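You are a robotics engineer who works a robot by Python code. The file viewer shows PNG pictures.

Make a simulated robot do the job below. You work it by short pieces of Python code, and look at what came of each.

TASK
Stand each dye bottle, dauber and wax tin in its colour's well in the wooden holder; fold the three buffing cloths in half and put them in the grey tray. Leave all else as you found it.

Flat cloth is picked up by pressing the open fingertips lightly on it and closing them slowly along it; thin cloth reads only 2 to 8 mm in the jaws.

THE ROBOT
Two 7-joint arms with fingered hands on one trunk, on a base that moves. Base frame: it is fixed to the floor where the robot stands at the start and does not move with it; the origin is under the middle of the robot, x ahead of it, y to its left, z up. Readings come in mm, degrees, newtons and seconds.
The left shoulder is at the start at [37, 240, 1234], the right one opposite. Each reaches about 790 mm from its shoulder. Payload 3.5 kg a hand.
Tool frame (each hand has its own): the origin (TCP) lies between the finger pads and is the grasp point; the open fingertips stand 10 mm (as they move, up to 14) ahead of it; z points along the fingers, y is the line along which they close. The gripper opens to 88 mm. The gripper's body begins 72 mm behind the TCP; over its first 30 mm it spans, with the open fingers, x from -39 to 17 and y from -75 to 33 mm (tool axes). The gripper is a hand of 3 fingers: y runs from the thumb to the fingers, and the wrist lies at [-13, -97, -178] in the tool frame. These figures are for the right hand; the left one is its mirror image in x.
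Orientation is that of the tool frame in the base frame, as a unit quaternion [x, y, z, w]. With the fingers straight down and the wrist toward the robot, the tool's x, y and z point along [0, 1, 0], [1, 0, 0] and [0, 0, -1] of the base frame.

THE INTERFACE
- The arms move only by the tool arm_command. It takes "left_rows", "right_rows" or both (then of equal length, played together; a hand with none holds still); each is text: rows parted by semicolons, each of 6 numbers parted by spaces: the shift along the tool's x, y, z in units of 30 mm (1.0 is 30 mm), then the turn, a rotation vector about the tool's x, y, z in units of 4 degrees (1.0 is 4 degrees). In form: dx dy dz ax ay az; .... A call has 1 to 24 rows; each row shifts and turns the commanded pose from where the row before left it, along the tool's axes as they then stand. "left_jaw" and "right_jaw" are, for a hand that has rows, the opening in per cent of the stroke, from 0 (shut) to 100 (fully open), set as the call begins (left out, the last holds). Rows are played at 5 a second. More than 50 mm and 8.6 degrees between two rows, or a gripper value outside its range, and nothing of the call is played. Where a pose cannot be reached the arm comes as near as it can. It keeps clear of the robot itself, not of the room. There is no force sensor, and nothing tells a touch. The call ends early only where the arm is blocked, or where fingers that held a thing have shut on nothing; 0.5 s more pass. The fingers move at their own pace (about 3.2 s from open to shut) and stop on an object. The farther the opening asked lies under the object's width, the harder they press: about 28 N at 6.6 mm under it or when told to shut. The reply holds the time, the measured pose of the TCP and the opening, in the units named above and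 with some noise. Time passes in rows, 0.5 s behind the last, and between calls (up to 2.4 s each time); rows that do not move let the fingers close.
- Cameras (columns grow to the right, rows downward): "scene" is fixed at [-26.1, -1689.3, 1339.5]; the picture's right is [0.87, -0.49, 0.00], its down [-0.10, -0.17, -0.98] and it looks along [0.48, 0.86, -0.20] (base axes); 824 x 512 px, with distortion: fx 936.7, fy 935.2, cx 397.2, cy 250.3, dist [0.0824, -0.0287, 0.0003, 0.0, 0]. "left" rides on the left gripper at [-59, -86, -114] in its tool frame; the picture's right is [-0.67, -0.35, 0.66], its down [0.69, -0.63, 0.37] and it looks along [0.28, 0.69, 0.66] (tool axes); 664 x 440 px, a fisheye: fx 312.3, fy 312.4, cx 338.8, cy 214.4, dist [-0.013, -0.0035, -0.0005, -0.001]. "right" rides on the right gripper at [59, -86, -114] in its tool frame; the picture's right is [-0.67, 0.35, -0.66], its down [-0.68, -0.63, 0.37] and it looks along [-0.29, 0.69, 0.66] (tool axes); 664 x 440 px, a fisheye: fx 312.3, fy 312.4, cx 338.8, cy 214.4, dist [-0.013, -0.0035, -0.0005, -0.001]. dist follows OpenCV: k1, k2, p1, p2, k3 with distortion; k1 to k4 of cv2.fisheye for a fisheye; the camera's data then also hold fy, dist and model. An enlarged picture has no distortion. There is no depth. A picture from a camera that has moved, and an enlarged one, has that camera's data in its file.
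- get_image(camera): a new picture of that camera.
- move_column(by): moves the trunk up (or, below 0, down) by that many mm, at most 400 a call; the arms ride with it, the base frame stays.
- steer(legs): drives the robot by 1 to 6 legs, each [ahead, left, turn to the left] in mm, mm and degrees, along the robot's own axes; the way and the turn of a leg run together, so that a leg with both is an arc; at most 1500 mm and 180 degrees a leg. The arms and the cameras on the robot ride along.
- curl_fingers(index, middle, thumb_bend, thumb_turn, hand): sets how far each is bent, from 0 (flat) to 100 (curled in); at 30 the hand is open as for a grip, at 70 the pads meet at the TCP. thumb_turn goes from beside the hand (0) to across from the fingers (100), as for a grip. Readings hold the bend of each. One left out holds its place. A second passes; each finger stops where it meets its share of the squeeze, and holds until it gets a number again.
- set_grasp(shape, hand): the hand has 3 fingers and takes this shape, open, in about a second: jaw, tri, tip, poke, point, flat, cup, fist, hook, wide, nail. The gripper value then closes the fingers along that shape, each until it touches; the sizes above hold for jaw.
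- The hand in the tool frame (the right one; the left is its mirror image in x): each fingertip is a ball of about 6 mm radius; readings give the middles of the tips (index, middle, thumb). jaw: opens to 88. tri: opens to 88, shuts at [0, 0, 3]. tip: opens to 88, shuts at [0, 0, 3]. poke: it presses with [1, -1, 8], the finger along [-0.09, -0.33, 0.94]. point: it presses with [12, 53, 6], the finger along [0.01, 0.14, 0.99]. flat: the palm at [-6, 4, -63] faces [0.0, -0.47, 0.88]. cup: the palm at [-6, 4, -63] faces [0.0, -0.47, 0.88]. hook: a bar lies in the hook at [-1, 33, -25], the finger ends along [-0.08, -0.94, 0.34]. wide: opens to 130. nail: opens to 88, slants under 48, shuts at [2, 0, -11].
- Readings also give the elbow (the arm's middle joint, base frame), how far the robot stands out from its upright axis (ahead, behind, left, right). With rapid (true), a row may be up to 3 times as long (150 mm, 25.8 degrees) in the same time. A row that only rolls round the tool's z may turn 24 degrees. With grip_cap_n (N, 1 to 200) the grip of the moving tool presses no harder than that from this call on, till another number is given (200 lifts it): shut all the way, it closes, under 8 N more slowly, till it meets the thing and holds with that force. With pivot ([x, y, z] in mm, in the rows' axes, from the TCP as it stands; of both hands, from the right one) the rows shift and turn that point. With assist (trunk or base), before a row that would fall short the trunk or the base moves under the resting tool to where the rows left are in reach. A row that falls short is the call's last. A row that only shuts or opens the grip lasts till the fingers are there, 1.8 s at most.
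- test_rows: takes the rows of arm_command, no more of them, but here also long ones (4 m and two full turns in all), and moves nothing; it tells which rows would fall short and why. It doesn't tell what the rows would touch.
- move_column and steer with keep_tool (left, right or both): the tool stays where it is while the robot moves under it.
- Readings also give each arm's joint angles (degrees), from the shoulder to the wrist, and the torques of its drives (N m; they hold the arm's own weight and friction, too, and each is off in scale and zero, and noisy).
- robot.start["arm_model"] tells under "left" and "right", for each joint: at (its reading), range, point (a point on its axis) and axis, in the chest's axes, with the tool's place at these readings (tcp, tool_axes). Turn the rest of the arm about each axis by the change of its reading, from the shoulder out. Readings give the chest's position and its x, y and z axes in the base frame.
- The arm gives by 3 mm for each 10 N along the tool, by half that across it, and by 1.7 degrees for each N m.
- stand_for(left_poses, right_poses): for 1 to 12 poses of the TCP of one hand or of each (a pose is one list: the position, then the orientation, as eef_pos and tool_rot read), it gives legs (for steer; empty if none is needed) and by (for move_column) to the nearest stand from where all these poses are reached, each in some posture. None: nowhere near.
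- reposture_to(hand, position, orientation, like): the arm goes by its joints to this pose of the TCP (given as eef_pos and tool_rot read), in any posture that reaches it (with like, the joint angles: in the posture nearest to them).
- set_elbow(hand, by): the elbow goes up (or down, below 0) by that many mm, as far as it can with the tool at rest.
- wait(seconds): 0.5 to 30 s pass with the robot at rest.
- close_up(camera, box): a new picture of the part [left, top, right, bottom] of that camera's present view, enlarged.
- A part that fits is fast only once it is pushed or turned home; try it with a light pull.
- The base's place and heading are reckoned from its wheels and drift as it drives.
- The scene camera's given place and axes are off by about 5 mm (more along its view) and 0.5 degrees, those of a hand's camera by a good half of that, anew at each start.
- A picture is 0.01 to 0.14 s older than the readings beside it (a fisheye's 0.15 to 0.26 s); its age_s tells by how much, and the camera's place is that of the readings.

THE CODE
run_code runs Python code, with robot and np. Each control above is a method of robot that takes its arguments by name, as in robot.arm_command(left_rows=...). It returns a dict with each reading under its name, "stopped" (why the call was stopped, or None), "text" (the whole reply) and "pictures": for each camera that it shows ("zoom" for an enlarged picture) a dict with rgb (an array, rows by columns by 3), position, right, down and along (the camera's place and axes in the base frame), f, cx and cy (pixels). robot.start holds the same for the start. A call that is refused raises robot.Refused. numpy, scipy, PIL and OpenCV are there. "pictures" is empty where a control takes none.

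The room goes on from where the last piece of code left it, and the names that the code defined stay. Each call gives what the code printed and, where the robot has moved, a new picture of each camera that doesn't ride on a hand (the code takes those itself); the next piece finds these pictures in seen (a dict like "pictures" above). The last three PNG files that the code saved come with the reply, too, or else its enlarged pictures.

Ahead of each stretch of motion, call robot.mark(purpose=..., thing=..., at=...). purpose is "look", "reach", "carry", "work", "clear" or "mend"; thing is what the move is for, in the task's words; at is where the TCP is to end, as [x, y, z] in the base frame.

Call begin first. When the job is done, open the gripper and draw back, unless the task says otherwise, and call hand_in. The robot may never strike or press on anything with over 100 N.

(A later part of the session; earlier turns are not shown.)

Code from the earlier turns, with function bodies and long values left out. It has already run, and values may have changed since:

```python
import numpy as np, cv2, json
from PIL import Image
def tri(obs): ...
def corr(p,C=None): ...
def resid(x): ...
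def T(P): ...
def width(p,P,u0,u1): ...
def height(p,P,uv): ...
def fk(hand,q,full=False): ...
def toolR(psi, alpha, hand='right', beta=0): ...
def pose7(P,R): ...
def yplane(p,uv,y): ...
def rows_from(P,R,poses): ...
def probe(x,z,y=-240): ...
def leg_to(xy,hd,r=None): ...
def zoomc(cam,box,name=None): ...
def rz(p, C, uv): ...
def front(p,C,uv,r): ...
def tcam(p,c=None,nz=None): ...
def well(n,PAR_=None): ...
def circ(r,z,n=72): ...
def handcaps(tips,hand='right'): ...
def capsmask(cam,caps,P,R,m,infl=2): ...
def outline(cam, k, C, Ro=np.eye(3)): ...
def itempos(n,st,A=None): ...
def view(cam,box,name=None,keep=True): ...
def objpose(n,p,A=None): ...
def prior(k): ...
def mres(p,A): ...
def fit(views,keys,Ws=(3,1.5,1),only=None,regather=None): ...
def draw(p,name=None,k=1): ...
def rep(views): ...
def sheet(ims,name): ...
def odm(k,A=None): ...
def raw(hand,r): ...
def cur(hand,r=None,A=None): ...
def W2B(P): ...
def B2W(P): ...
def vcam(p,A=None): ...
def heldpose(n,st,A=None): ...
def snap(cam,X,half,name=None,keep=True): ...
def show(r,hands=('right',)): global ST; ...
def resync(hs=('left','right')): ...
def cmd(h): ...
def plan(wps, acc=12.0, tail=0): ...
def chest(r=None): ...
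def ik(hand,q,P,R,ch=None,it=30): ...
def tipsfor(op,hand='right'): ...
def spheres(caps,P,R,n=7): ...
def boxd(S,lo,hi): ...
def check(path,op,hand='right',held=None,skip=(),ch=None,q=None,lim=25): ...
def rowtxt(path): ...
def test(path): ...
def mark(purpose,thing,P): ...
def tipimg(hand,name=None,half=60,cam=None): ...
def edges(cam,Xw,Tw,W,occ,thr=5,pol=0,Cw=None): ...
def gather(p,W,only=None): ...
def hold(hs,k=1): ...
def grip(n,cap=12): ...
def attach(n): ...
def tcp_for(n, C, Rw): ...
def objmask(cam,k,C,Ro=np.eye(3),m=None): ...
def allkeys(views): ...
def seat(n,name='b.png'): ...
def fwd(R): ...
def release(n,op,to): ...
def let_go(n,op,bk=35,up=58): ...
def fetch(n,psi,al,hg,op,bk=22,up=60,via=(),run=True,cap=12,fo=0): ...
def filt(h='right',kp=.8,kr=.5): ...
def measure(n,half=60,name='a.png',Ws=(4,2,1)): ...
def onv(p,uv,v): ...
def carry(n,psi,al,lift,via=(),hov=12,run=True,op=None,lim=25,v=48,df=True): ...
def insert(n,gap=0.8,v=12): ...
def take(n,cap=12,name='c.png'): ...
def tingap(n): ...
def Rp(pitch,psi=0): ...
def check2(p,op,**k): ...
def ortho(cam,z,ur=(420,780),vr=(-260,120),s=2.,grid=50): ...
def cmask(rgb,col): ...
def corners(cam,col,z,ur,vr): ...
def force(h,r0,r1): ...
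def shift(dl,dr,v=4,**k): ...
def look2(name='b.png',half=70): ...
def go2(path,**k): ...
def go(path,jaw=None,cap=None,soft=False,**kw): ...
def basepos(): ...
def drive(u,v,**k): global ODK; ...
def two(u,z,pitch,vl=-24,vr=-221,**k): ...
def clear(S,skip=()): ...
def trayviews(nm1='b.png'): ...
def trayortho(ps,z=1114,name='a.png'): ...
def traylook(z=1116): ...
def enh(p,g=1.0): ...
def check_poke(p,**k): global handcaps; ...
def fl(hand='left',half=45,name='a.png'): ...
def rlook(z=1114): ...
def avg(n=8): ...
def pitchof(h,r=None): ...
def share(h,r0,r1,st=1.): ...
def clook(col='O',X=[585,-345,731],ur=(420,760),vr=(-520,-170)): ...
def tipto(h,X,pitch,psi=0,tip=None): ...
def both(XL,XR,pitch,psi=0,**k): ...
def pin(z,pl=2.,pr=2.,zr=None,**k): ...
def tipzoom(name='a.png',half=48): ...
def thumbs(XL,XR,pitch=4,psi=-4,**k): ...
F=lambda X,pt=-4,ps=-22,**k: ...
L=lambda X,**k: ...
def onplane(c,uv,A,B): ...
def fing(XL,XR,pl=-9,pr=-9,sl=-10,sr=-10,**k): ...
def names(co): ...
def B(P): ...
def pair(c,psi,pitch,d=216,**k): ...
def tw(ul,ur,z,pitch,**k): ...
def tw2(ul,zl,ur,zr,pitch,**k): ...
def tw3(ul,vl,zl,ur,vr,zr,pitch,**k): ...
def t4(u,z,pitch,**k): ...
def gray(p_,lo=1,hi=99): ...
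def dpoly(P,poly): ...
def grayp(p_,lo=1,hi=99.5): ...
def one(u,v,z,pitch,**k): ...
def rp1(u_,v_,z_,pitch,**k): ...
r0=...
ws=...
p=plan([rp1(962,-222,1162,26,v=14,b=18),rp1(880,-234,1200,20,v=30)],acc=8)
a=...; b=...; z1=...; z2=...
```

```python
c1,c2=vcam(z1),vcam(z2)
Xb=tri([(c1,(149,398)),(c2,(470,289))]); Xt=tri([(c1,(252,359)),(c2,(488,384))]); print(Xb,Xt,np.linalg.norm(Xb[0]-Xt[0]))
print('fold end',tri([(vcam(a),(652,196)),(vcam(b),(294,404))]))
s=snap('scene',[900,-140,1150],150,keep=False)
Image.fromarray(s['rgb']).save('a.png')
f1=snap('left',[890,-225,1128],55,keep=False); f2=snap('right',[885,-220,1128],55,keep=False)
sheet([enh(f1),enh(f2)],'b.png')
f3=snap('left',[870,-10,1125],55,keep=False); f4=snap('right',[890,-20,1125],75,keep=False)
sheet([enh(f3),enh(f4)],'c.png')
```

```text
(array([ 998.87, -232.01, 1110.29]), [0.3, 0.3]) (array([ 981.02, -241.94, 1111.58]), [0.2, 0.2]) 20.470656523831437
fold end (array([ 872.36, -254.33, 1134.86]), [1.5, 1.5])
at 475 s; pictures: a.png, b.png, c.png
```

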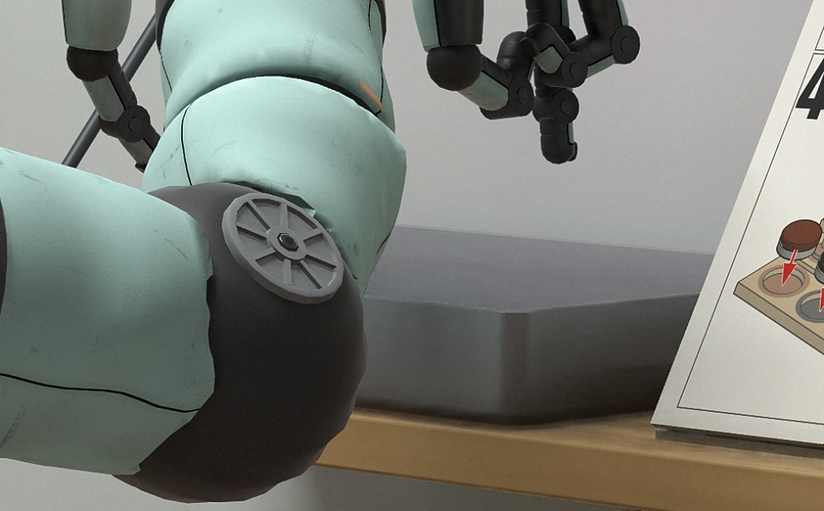

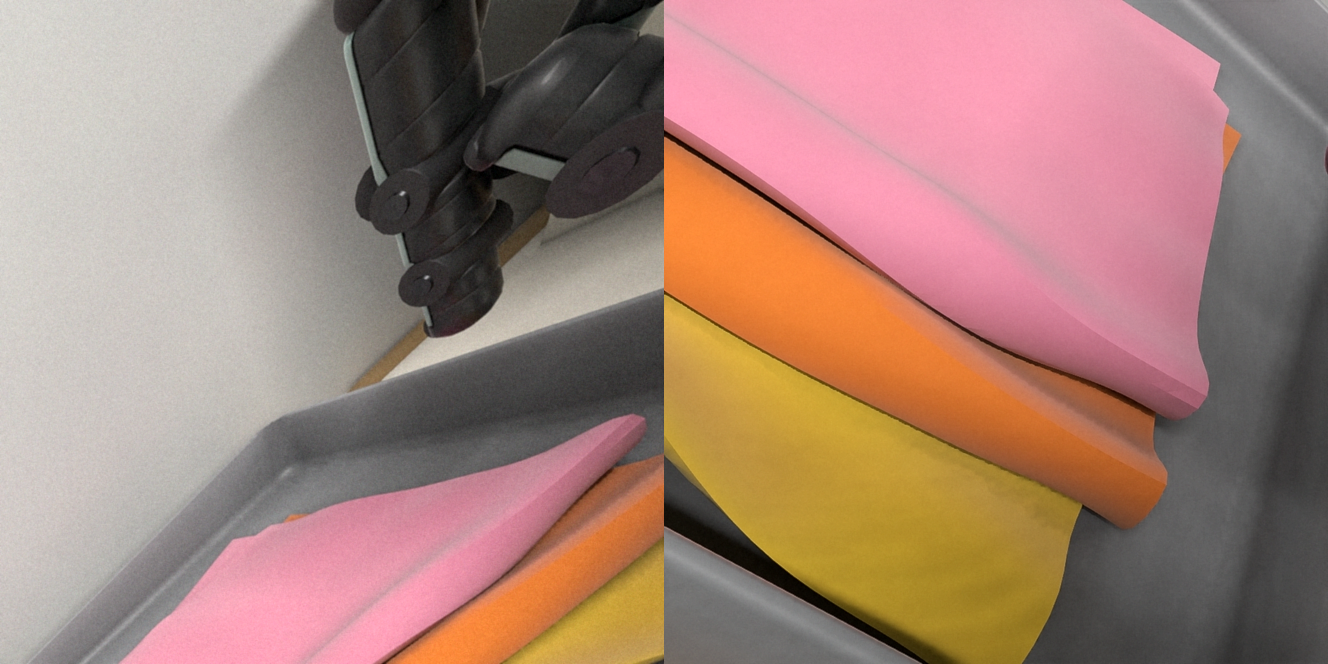

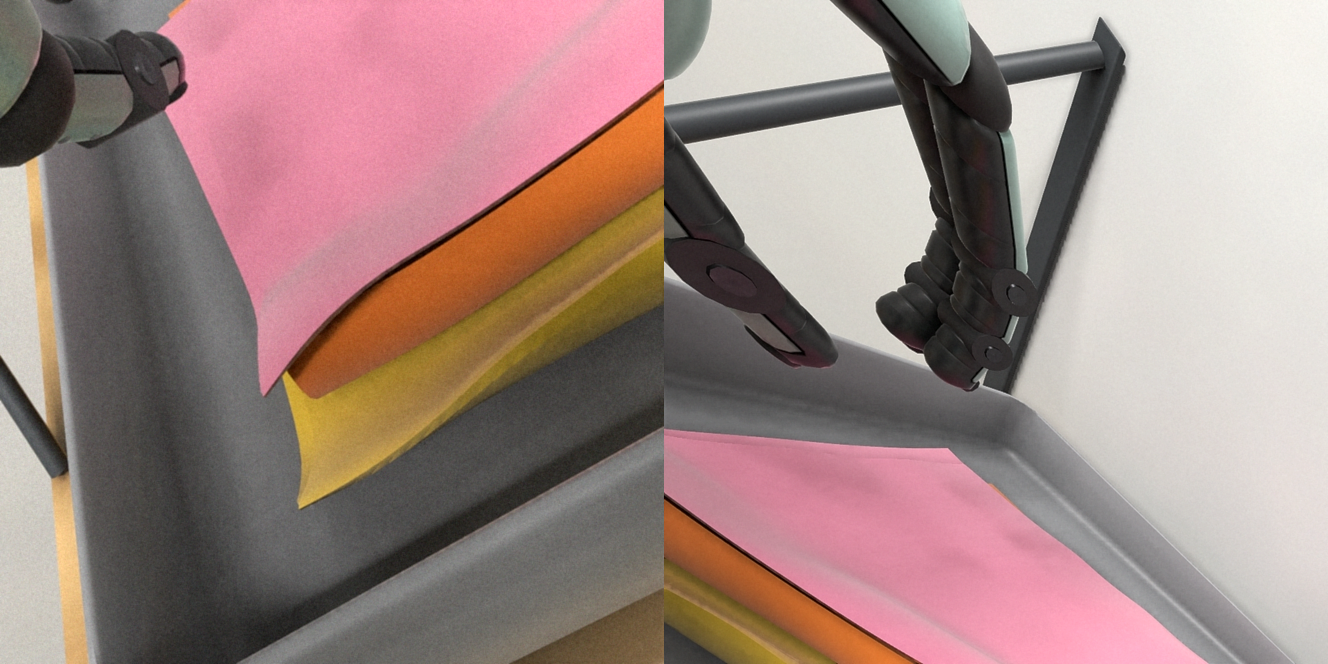

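```python
filt('right',.8,.4)
mark('work','pink buffing cloth',[964,-221,1125])
p1=plan([rp1(942,-226,1156,26,v=26,b=12),rp1(947,-225,1131,26,v=10)],acc=7)
ws=[rp1(*w,26) for w in[(947,-225,1128.2),(947,-225,1126.7),(950,-224.5,1126.3),(955,-223.5,1125.7),(960,-222.5,1125.3),(964,-221.5,1125.1)]]
p={'right':p1['right']+[w_['right'] for w_ in ws]}
if check_poke(p,lim=6):
    r1=go(p,soft=True)
    z1=snap('left',[982,-215,1115],30,keep=False); z2=snap('right',[980,-190,1115],40,keep=False)
    sheet([enh(z1),enh(z2)],'c.png')
    a,b=traylook(1115)
```

```text
right rows 15 ik err 0.3 elbow z [1169, 1168, 1168, 1168, 1168, 1167, 1165, 1161, 1159, 1158, 1157, 1159, 1163, 1166, 1170] q [ 74.  21. -34.  57.  33. -67.  61.]
   []
TEST every row is in reach
t 478.3 stopped None chest [ 213.46 -120.68 1233.3 ] bow 3.5 trunk [-309.0, 146.0]
  right P [ 962.95 -221.56 1125.  ] open 0.0 elbow [ 560. -380. 1168.] q [73.4, 20.7, -33.1, 58.2, 33.4, -68.6, 60.2]
   err [-1.05 -0.06 -0.1 ] [ 0.04  0.32 -0.02] [[1.0, 0.4, 2.0], [-6.8, -3.2, -38.1], [5.6, -2.9, -34.7]]
at 478 s; pictures: scene, c.png, b.png, a.png
```

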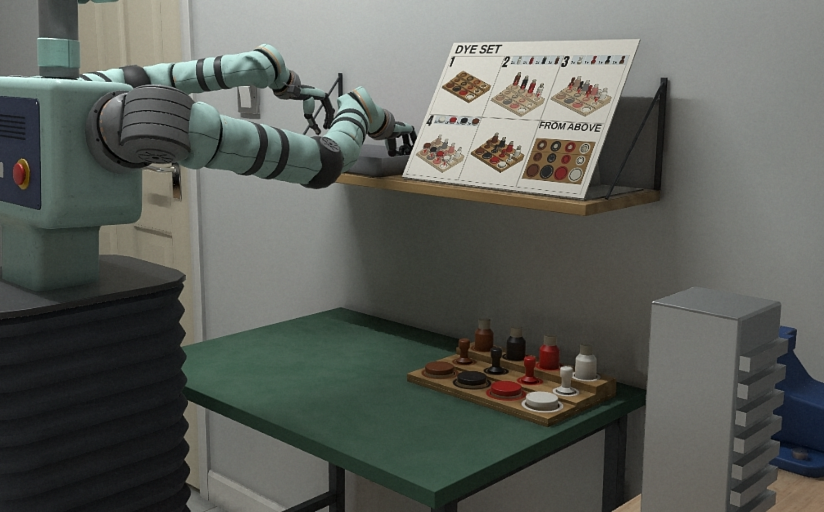

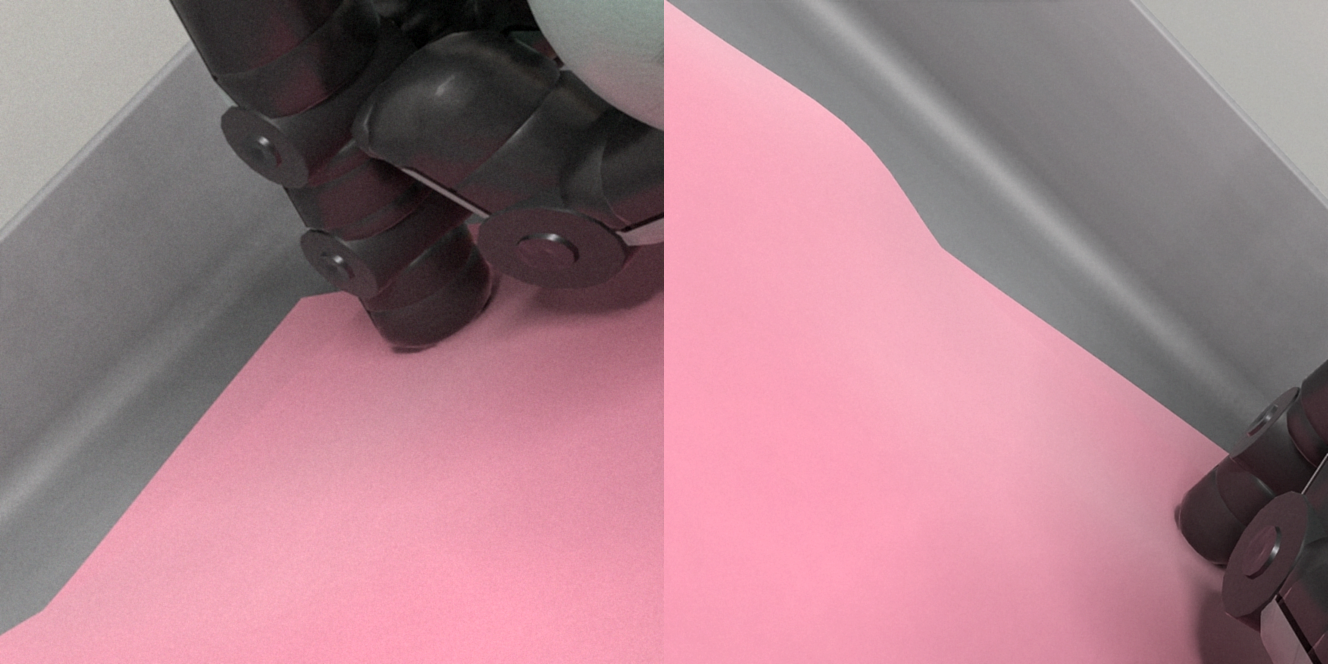

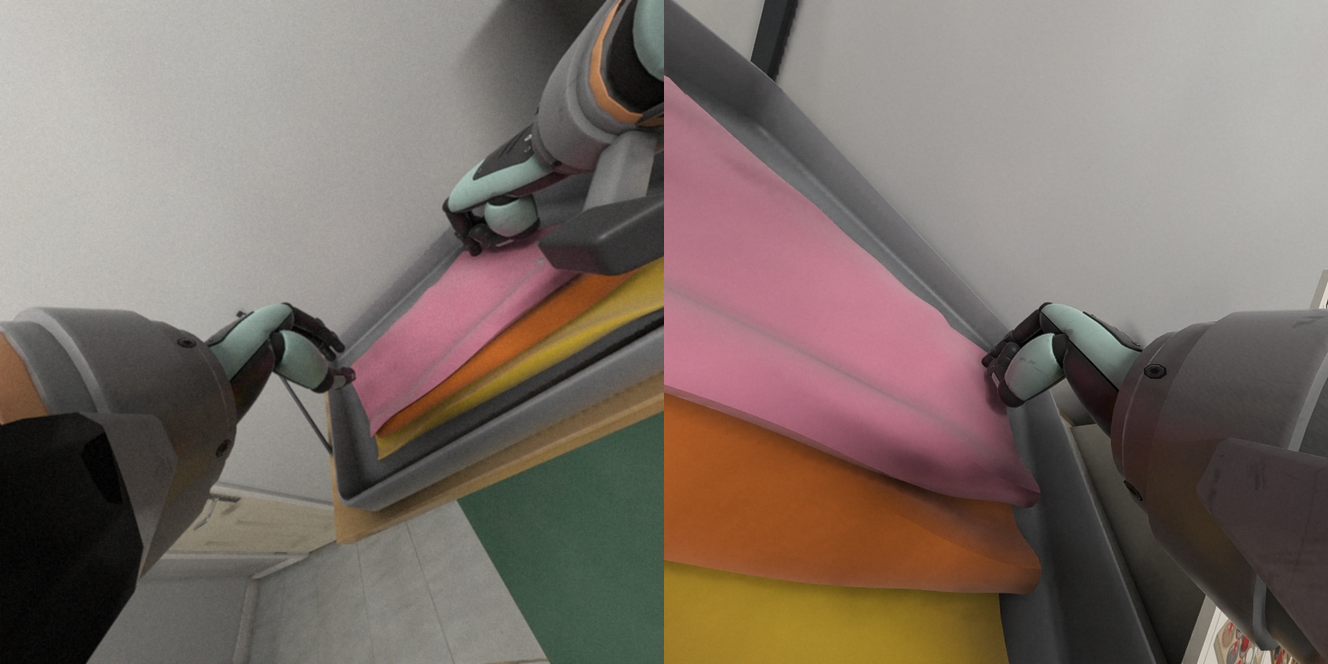

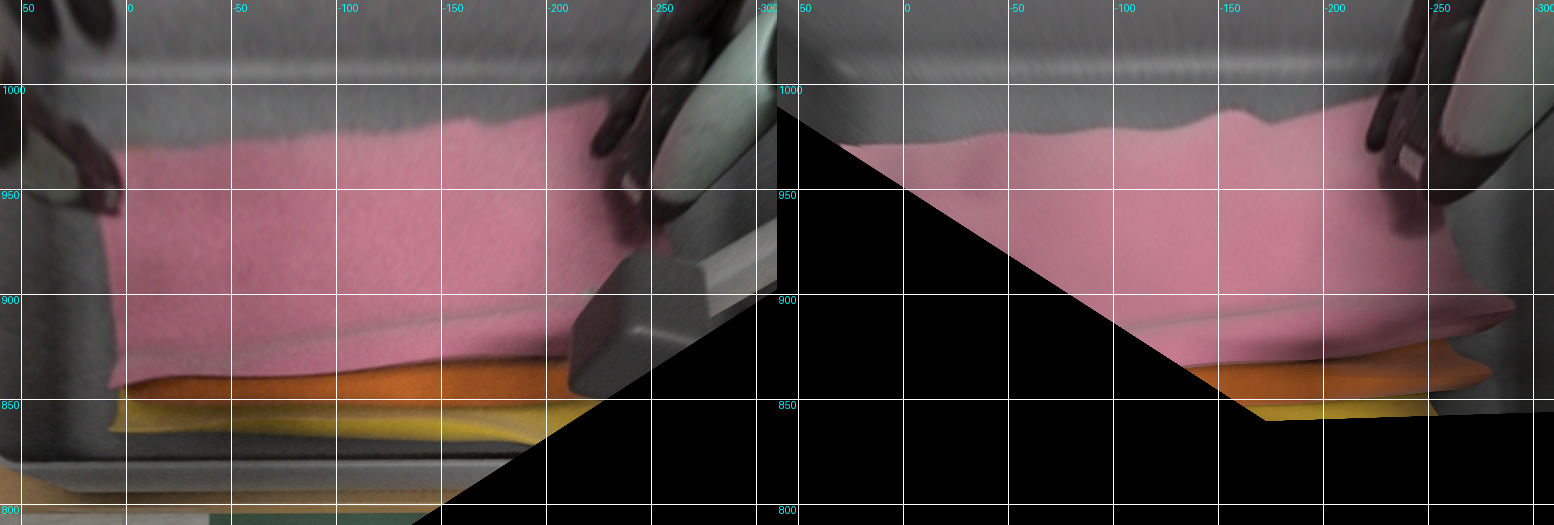

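```python
rA=r1
ws=[rp1(*w,26) for w in[(964,-221.5,1123.5),(965,-221.3,1123.3),(968,-220.8,1123),(971,-220.3,1122.6),(974,-219.8,1122.2)]]
p={'right':[w_['right'] for w_ in ws]}
if check_poke(p,lim=5):
    r1=go(p,soft=True); print(force('right',rA,r1).round(1))
    z1=snap('left',[982,-215,1115],30,keep=False); z2=snap('right',[980,-190,1115],40,keep=False)
    sheet([enh(z1),enh(z2)],'c.png')
    a,b=traylook(1115)
```

```text
right rows 5 ik err 0.2 elbow z [1167, 1168, 1171, 1173, 1176] q [ 76.  19. -34.  52.  32. -64.  58.]
   ['hand-shelf 5 @5']
TEST every row is in reach
t 479.8 stopped None chest [ 212.61 -120.74 1233.3 ] bow 3.5 trunk [-309.0, 146.0]
  right P [ 973.2  -219.65 1123.4 ] open 0.0 elbow [ 562. -371. 1177.] q [75.5, 19.3, -33.7, 52.6, 32.7, -64.8, 58.5]
   err [-0.8   0.15  1.2 ] [ 0.02  0.17 -0.02] [[1.7, -3.7, 0.4], [-6.8, -3.2, -38.1], [5.6, -2.9, -34.7]]
[-4.3 -2.1  3. ]
at 480 s; pictures: scene, c.png, b.png, a.png
```

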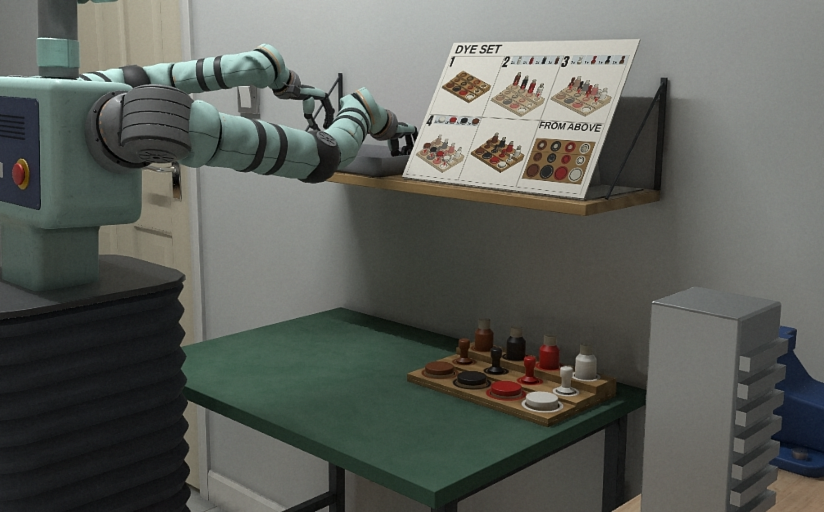

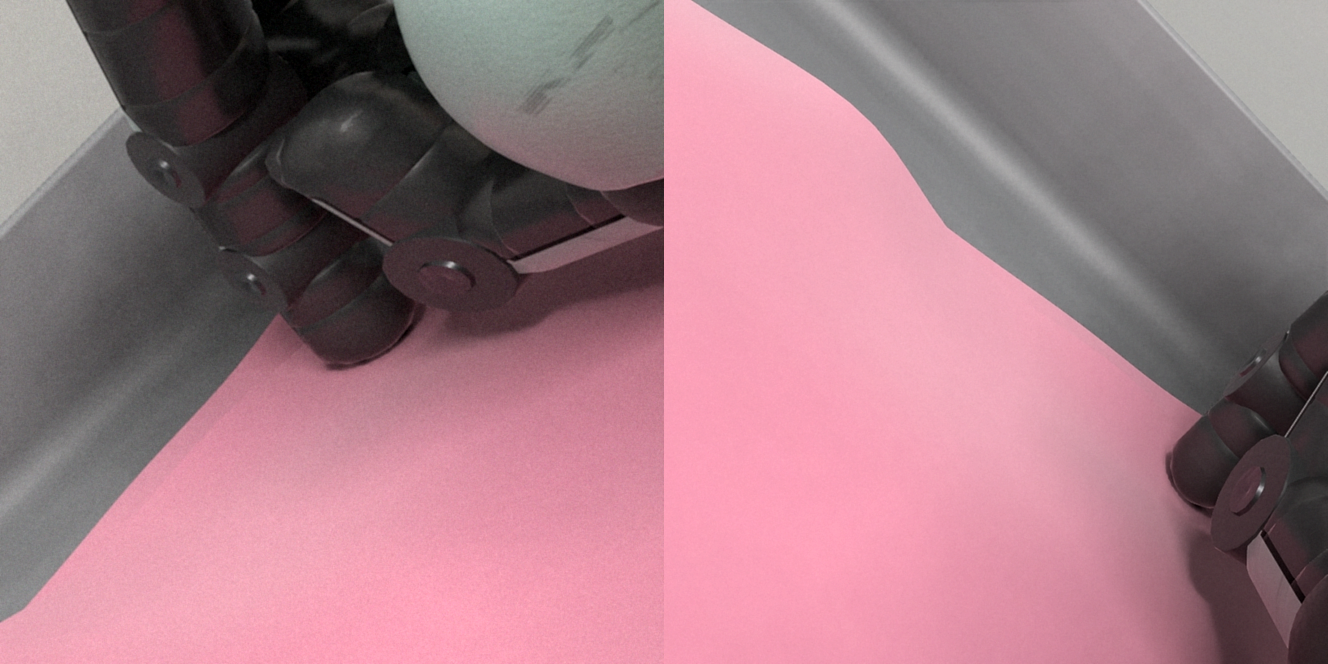

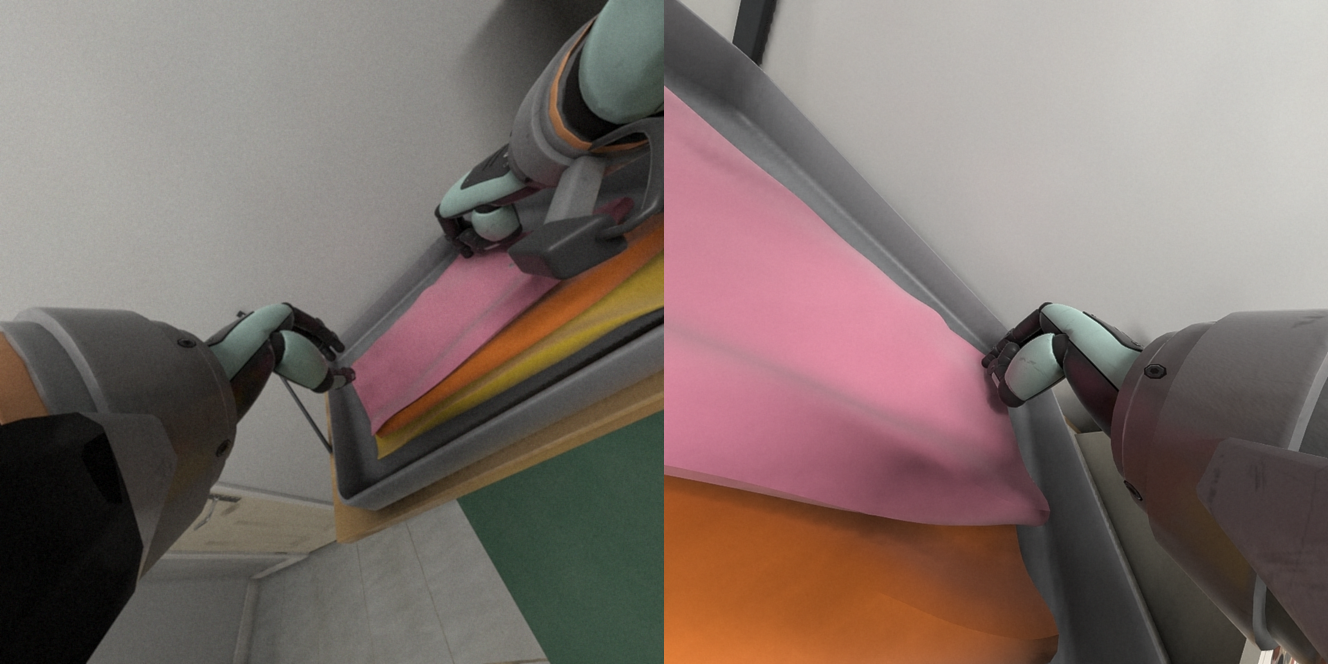

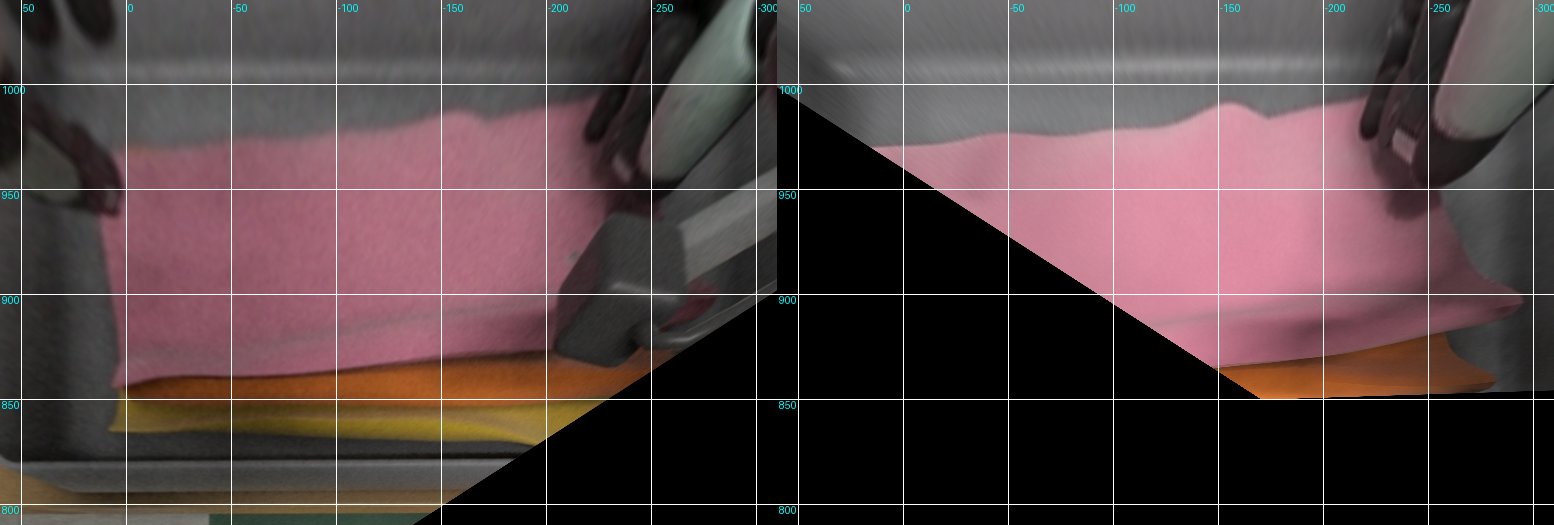

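```python
filt('right',.8,.4); filt('left',.8,.5)
Pl,Rl=cmd('left')
p=plan([dict(left=(Pl+[0,0,8],Rl),right=(np.array([971.,-220,1165]),Rp(26)),v=14,b=20),
        tw3(775,-20,1235,775,-240,1235,22,v=34)],acc=8)
if check_poke(p,lim=5):
    mark('clear','pink buffing cloth',[775,-240,1235])
    r1=go(p,jaw={'left':88},soft=True)
    r=robot.set_grasp(shape='jaw',hand='right'); show(r,('left','right'))
    a,b=traylook(1115)
    z1=snap('left',[975,-228,1115],40,keep=False); z2=snap('right',[975,-222,1115],40,keep=False)
    sheet([enh(z1),enh(z2)],'c.png')
```

```text
left rows 13 ik err 0.3 elbow z [1282, 1283, 1285, 1286, 1288, 1291, 1294, 1299, 1304, 1309, 1312, 1315, 1316] q [  94.   56.  -64.  110.   79. -100.  107.]
   []
right rows 13 ik err 0.3 elbow z [1180, 1185, 1190, 1189, 1182, 1173, 1163, 1154, 1146, 1141, 1137, 1135, 1134] q [  65.   23.  -16.  109.   65. -136.   86.]
   []
TEST every row is in reach
t 483.0 stopped None chest [ 212.89 -120.83 1234.2 ] bow 3.5 trunk [-309.0, 146.0]
  left P [ 775.67  -20.35 1234.7 ] open 83.2 elbow [ 527.  260. 1317.] q [94.2, 55.5, -63.4, 110.6, 79.2, -101.1, 107.7]
  right P [ 775.14 -240.33 1234.1 ] open 0.0 elbow [ 544. -419. 1141.] q [65.4, 24.6, -17.3, 110.1, 66.8, -135.5, 88.3]
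   err [ 0.67 -0.35 -0.3 ] [0.05 0.18 0.19] [[-5.4, 48.7, 2.1], [9.2, 50.3, 3.0], [-0.3, -49.8, 1.4]]
   err [ 0.14 -0.33 -0.9 ] [ 0.07 -0.   -0.04] [[3.4, -1.7, 2.0], [-6.8, -3.2, -38.1], [5.6, -2.9, -34.7]]
t 483.9 stopped None chest [ 212.8 -120.8 1234.2] bow 3.5 trunk [-309.0, 146.0]
  left P [ 775.55  -20.42 1234.7 ] open 83.2 elbow [ 527.  260. 1317.] q [94.2, 55.4, -63.4, 110.6, 79.3, -101.1, 107.7]
  right P [ 775.23 -240.04 1233.5 ] open 79.9 elbow [ 544. -419. 1141.] q [65.4, 24.6, -17.4, 110.1, 66.6, -135.4, 88.2]
at 484 s; pictures: scene, b.png, a.png, c.png
```

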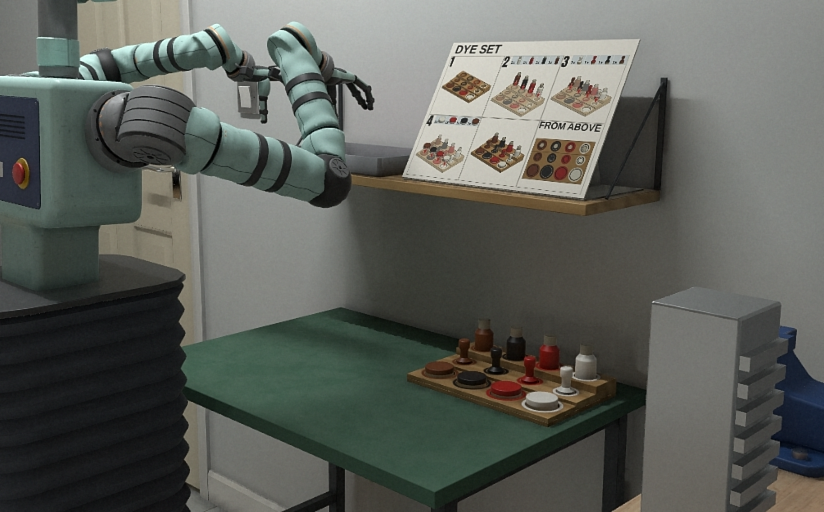

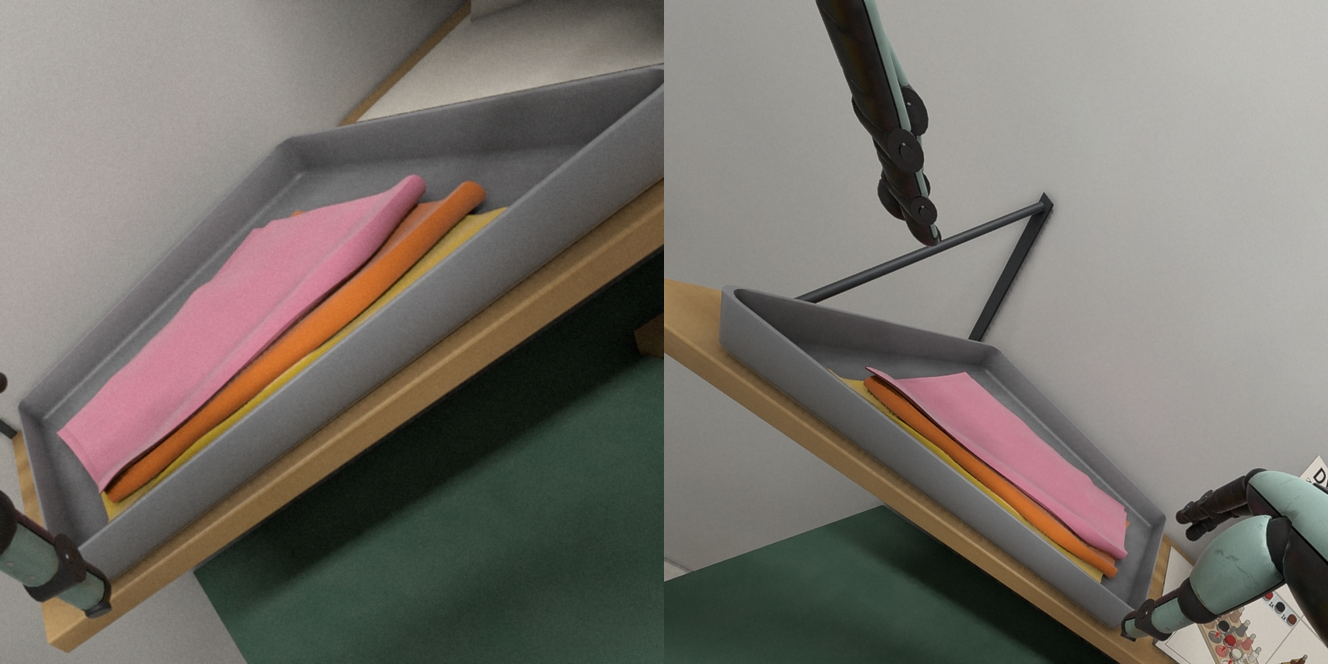

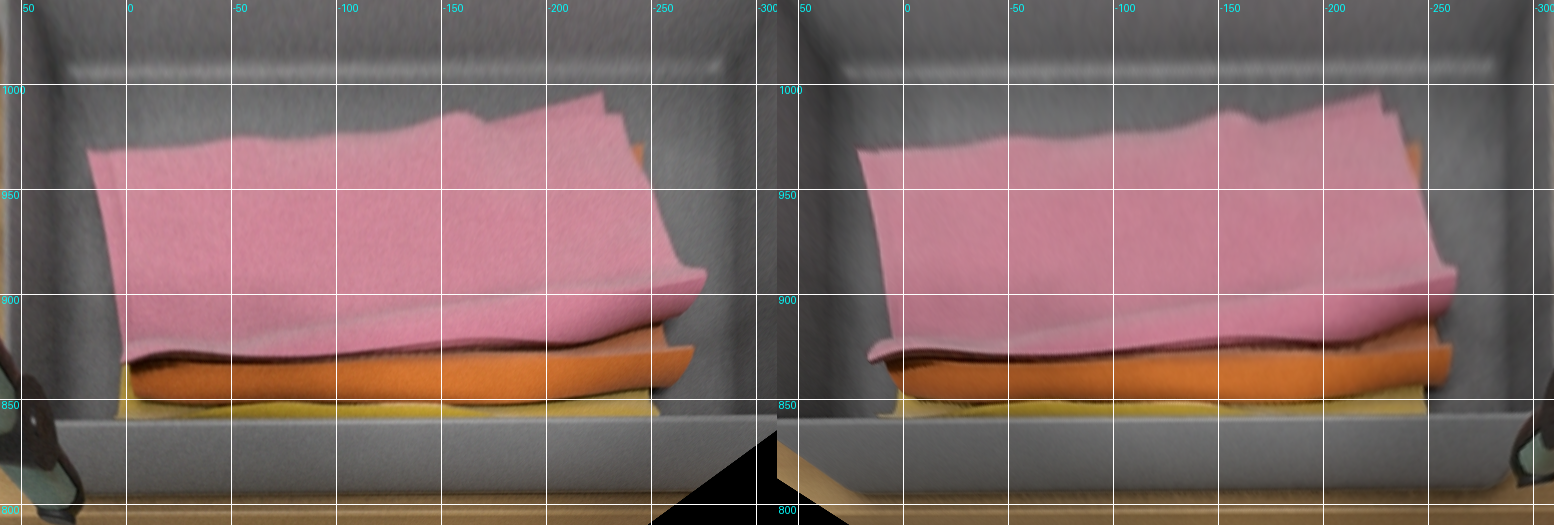

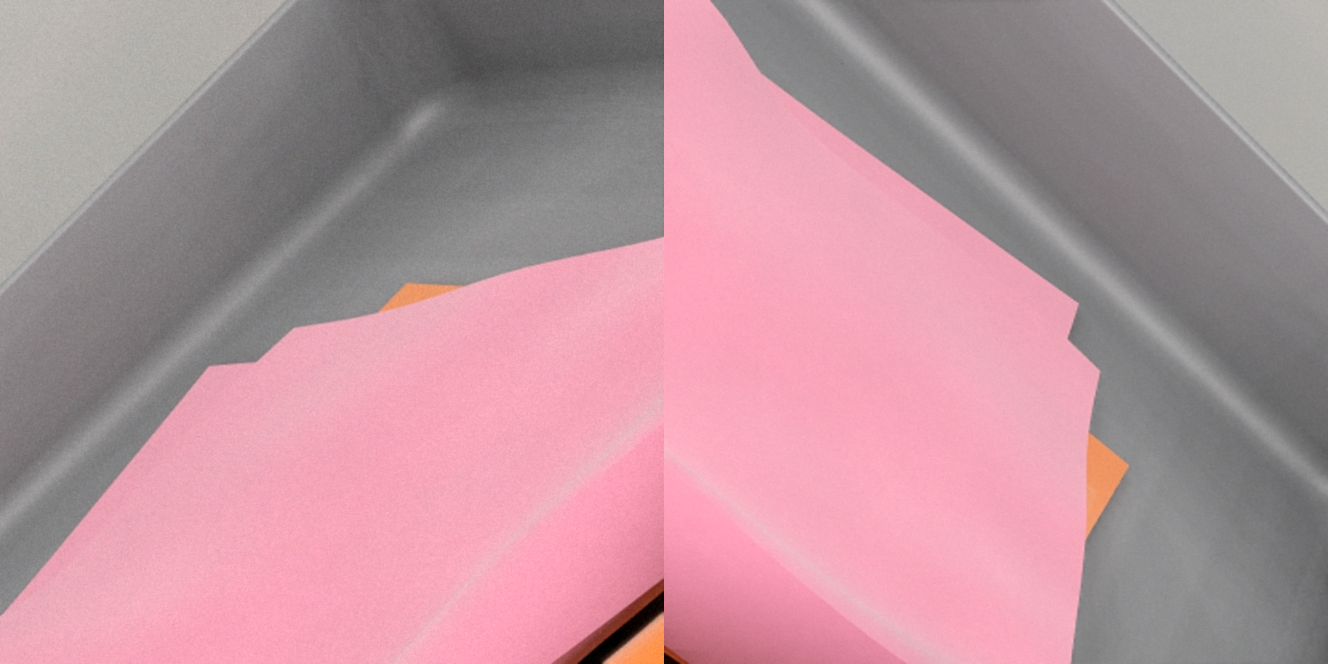

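```python
c1,c2=vcam(z1),vcam(z2)
Xb=tri([(c1,(208,367)),(c2,(415,303))]); Xt=tri([(c1,(294,328)),(c2,(436,371))]); print(Xb,Xt,np.linalg.norm(Xb[0]-Xt[0]))
s=view('scene',[395,290,635,439],keep=False); Image.fromarray(s['rgb']).save('a.png')
now=robot.get_image(camera='scene')['pictures']['scene']['rgb']; st=robot.start['pictures']['scene']['rgb']
sheet([Image.fromarray(st),Image.fromarray(now)],'b.png')
s2=view('scene',[400,30,660,192],keep=False); Image.fromarray(s2['rgb']).save('c.png')
```

```text
(array([1000.01, -227.84, 1112.62]), [0.3, 0.3]) (array([ 985.66, -235.74, 1114.75]), [0.3, 0.3]) 16.52841144619185
at 484 s; pictures: a.png, b.png, c.png
```

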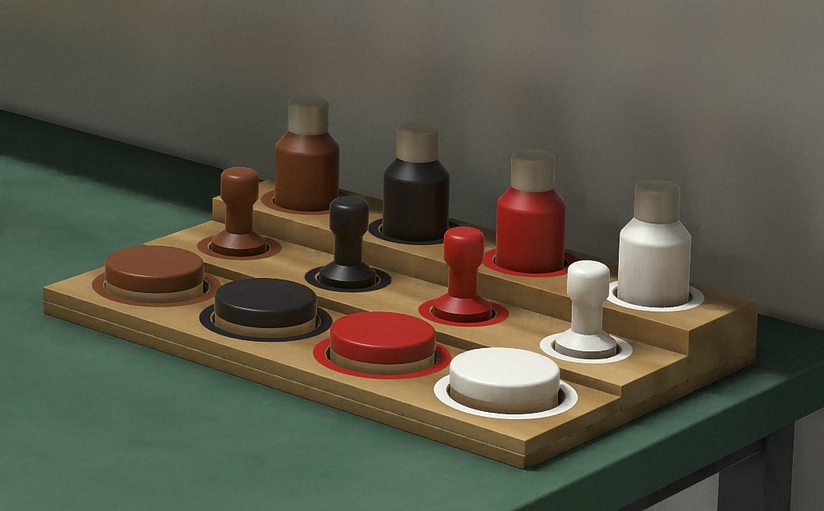

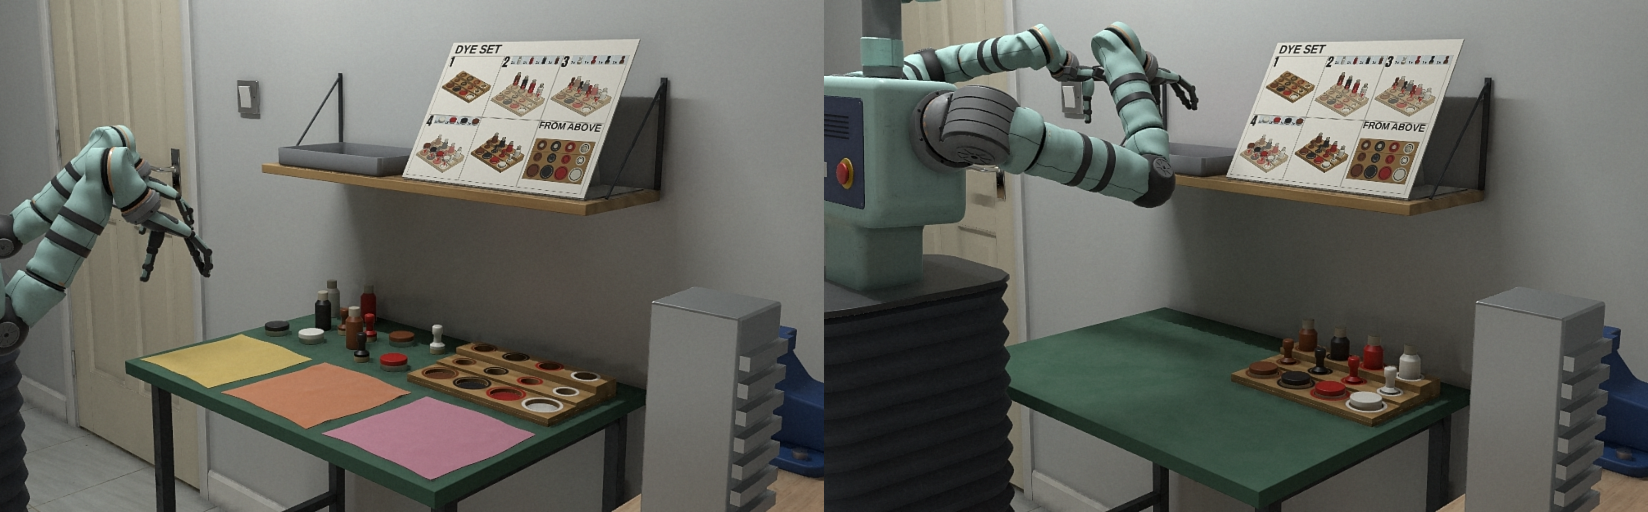

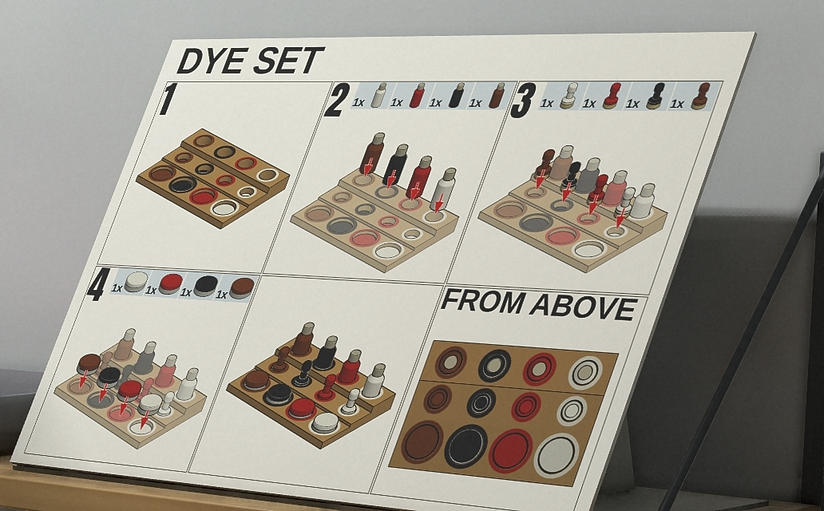

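Request:
hand_in()

```text
Handed in.
```

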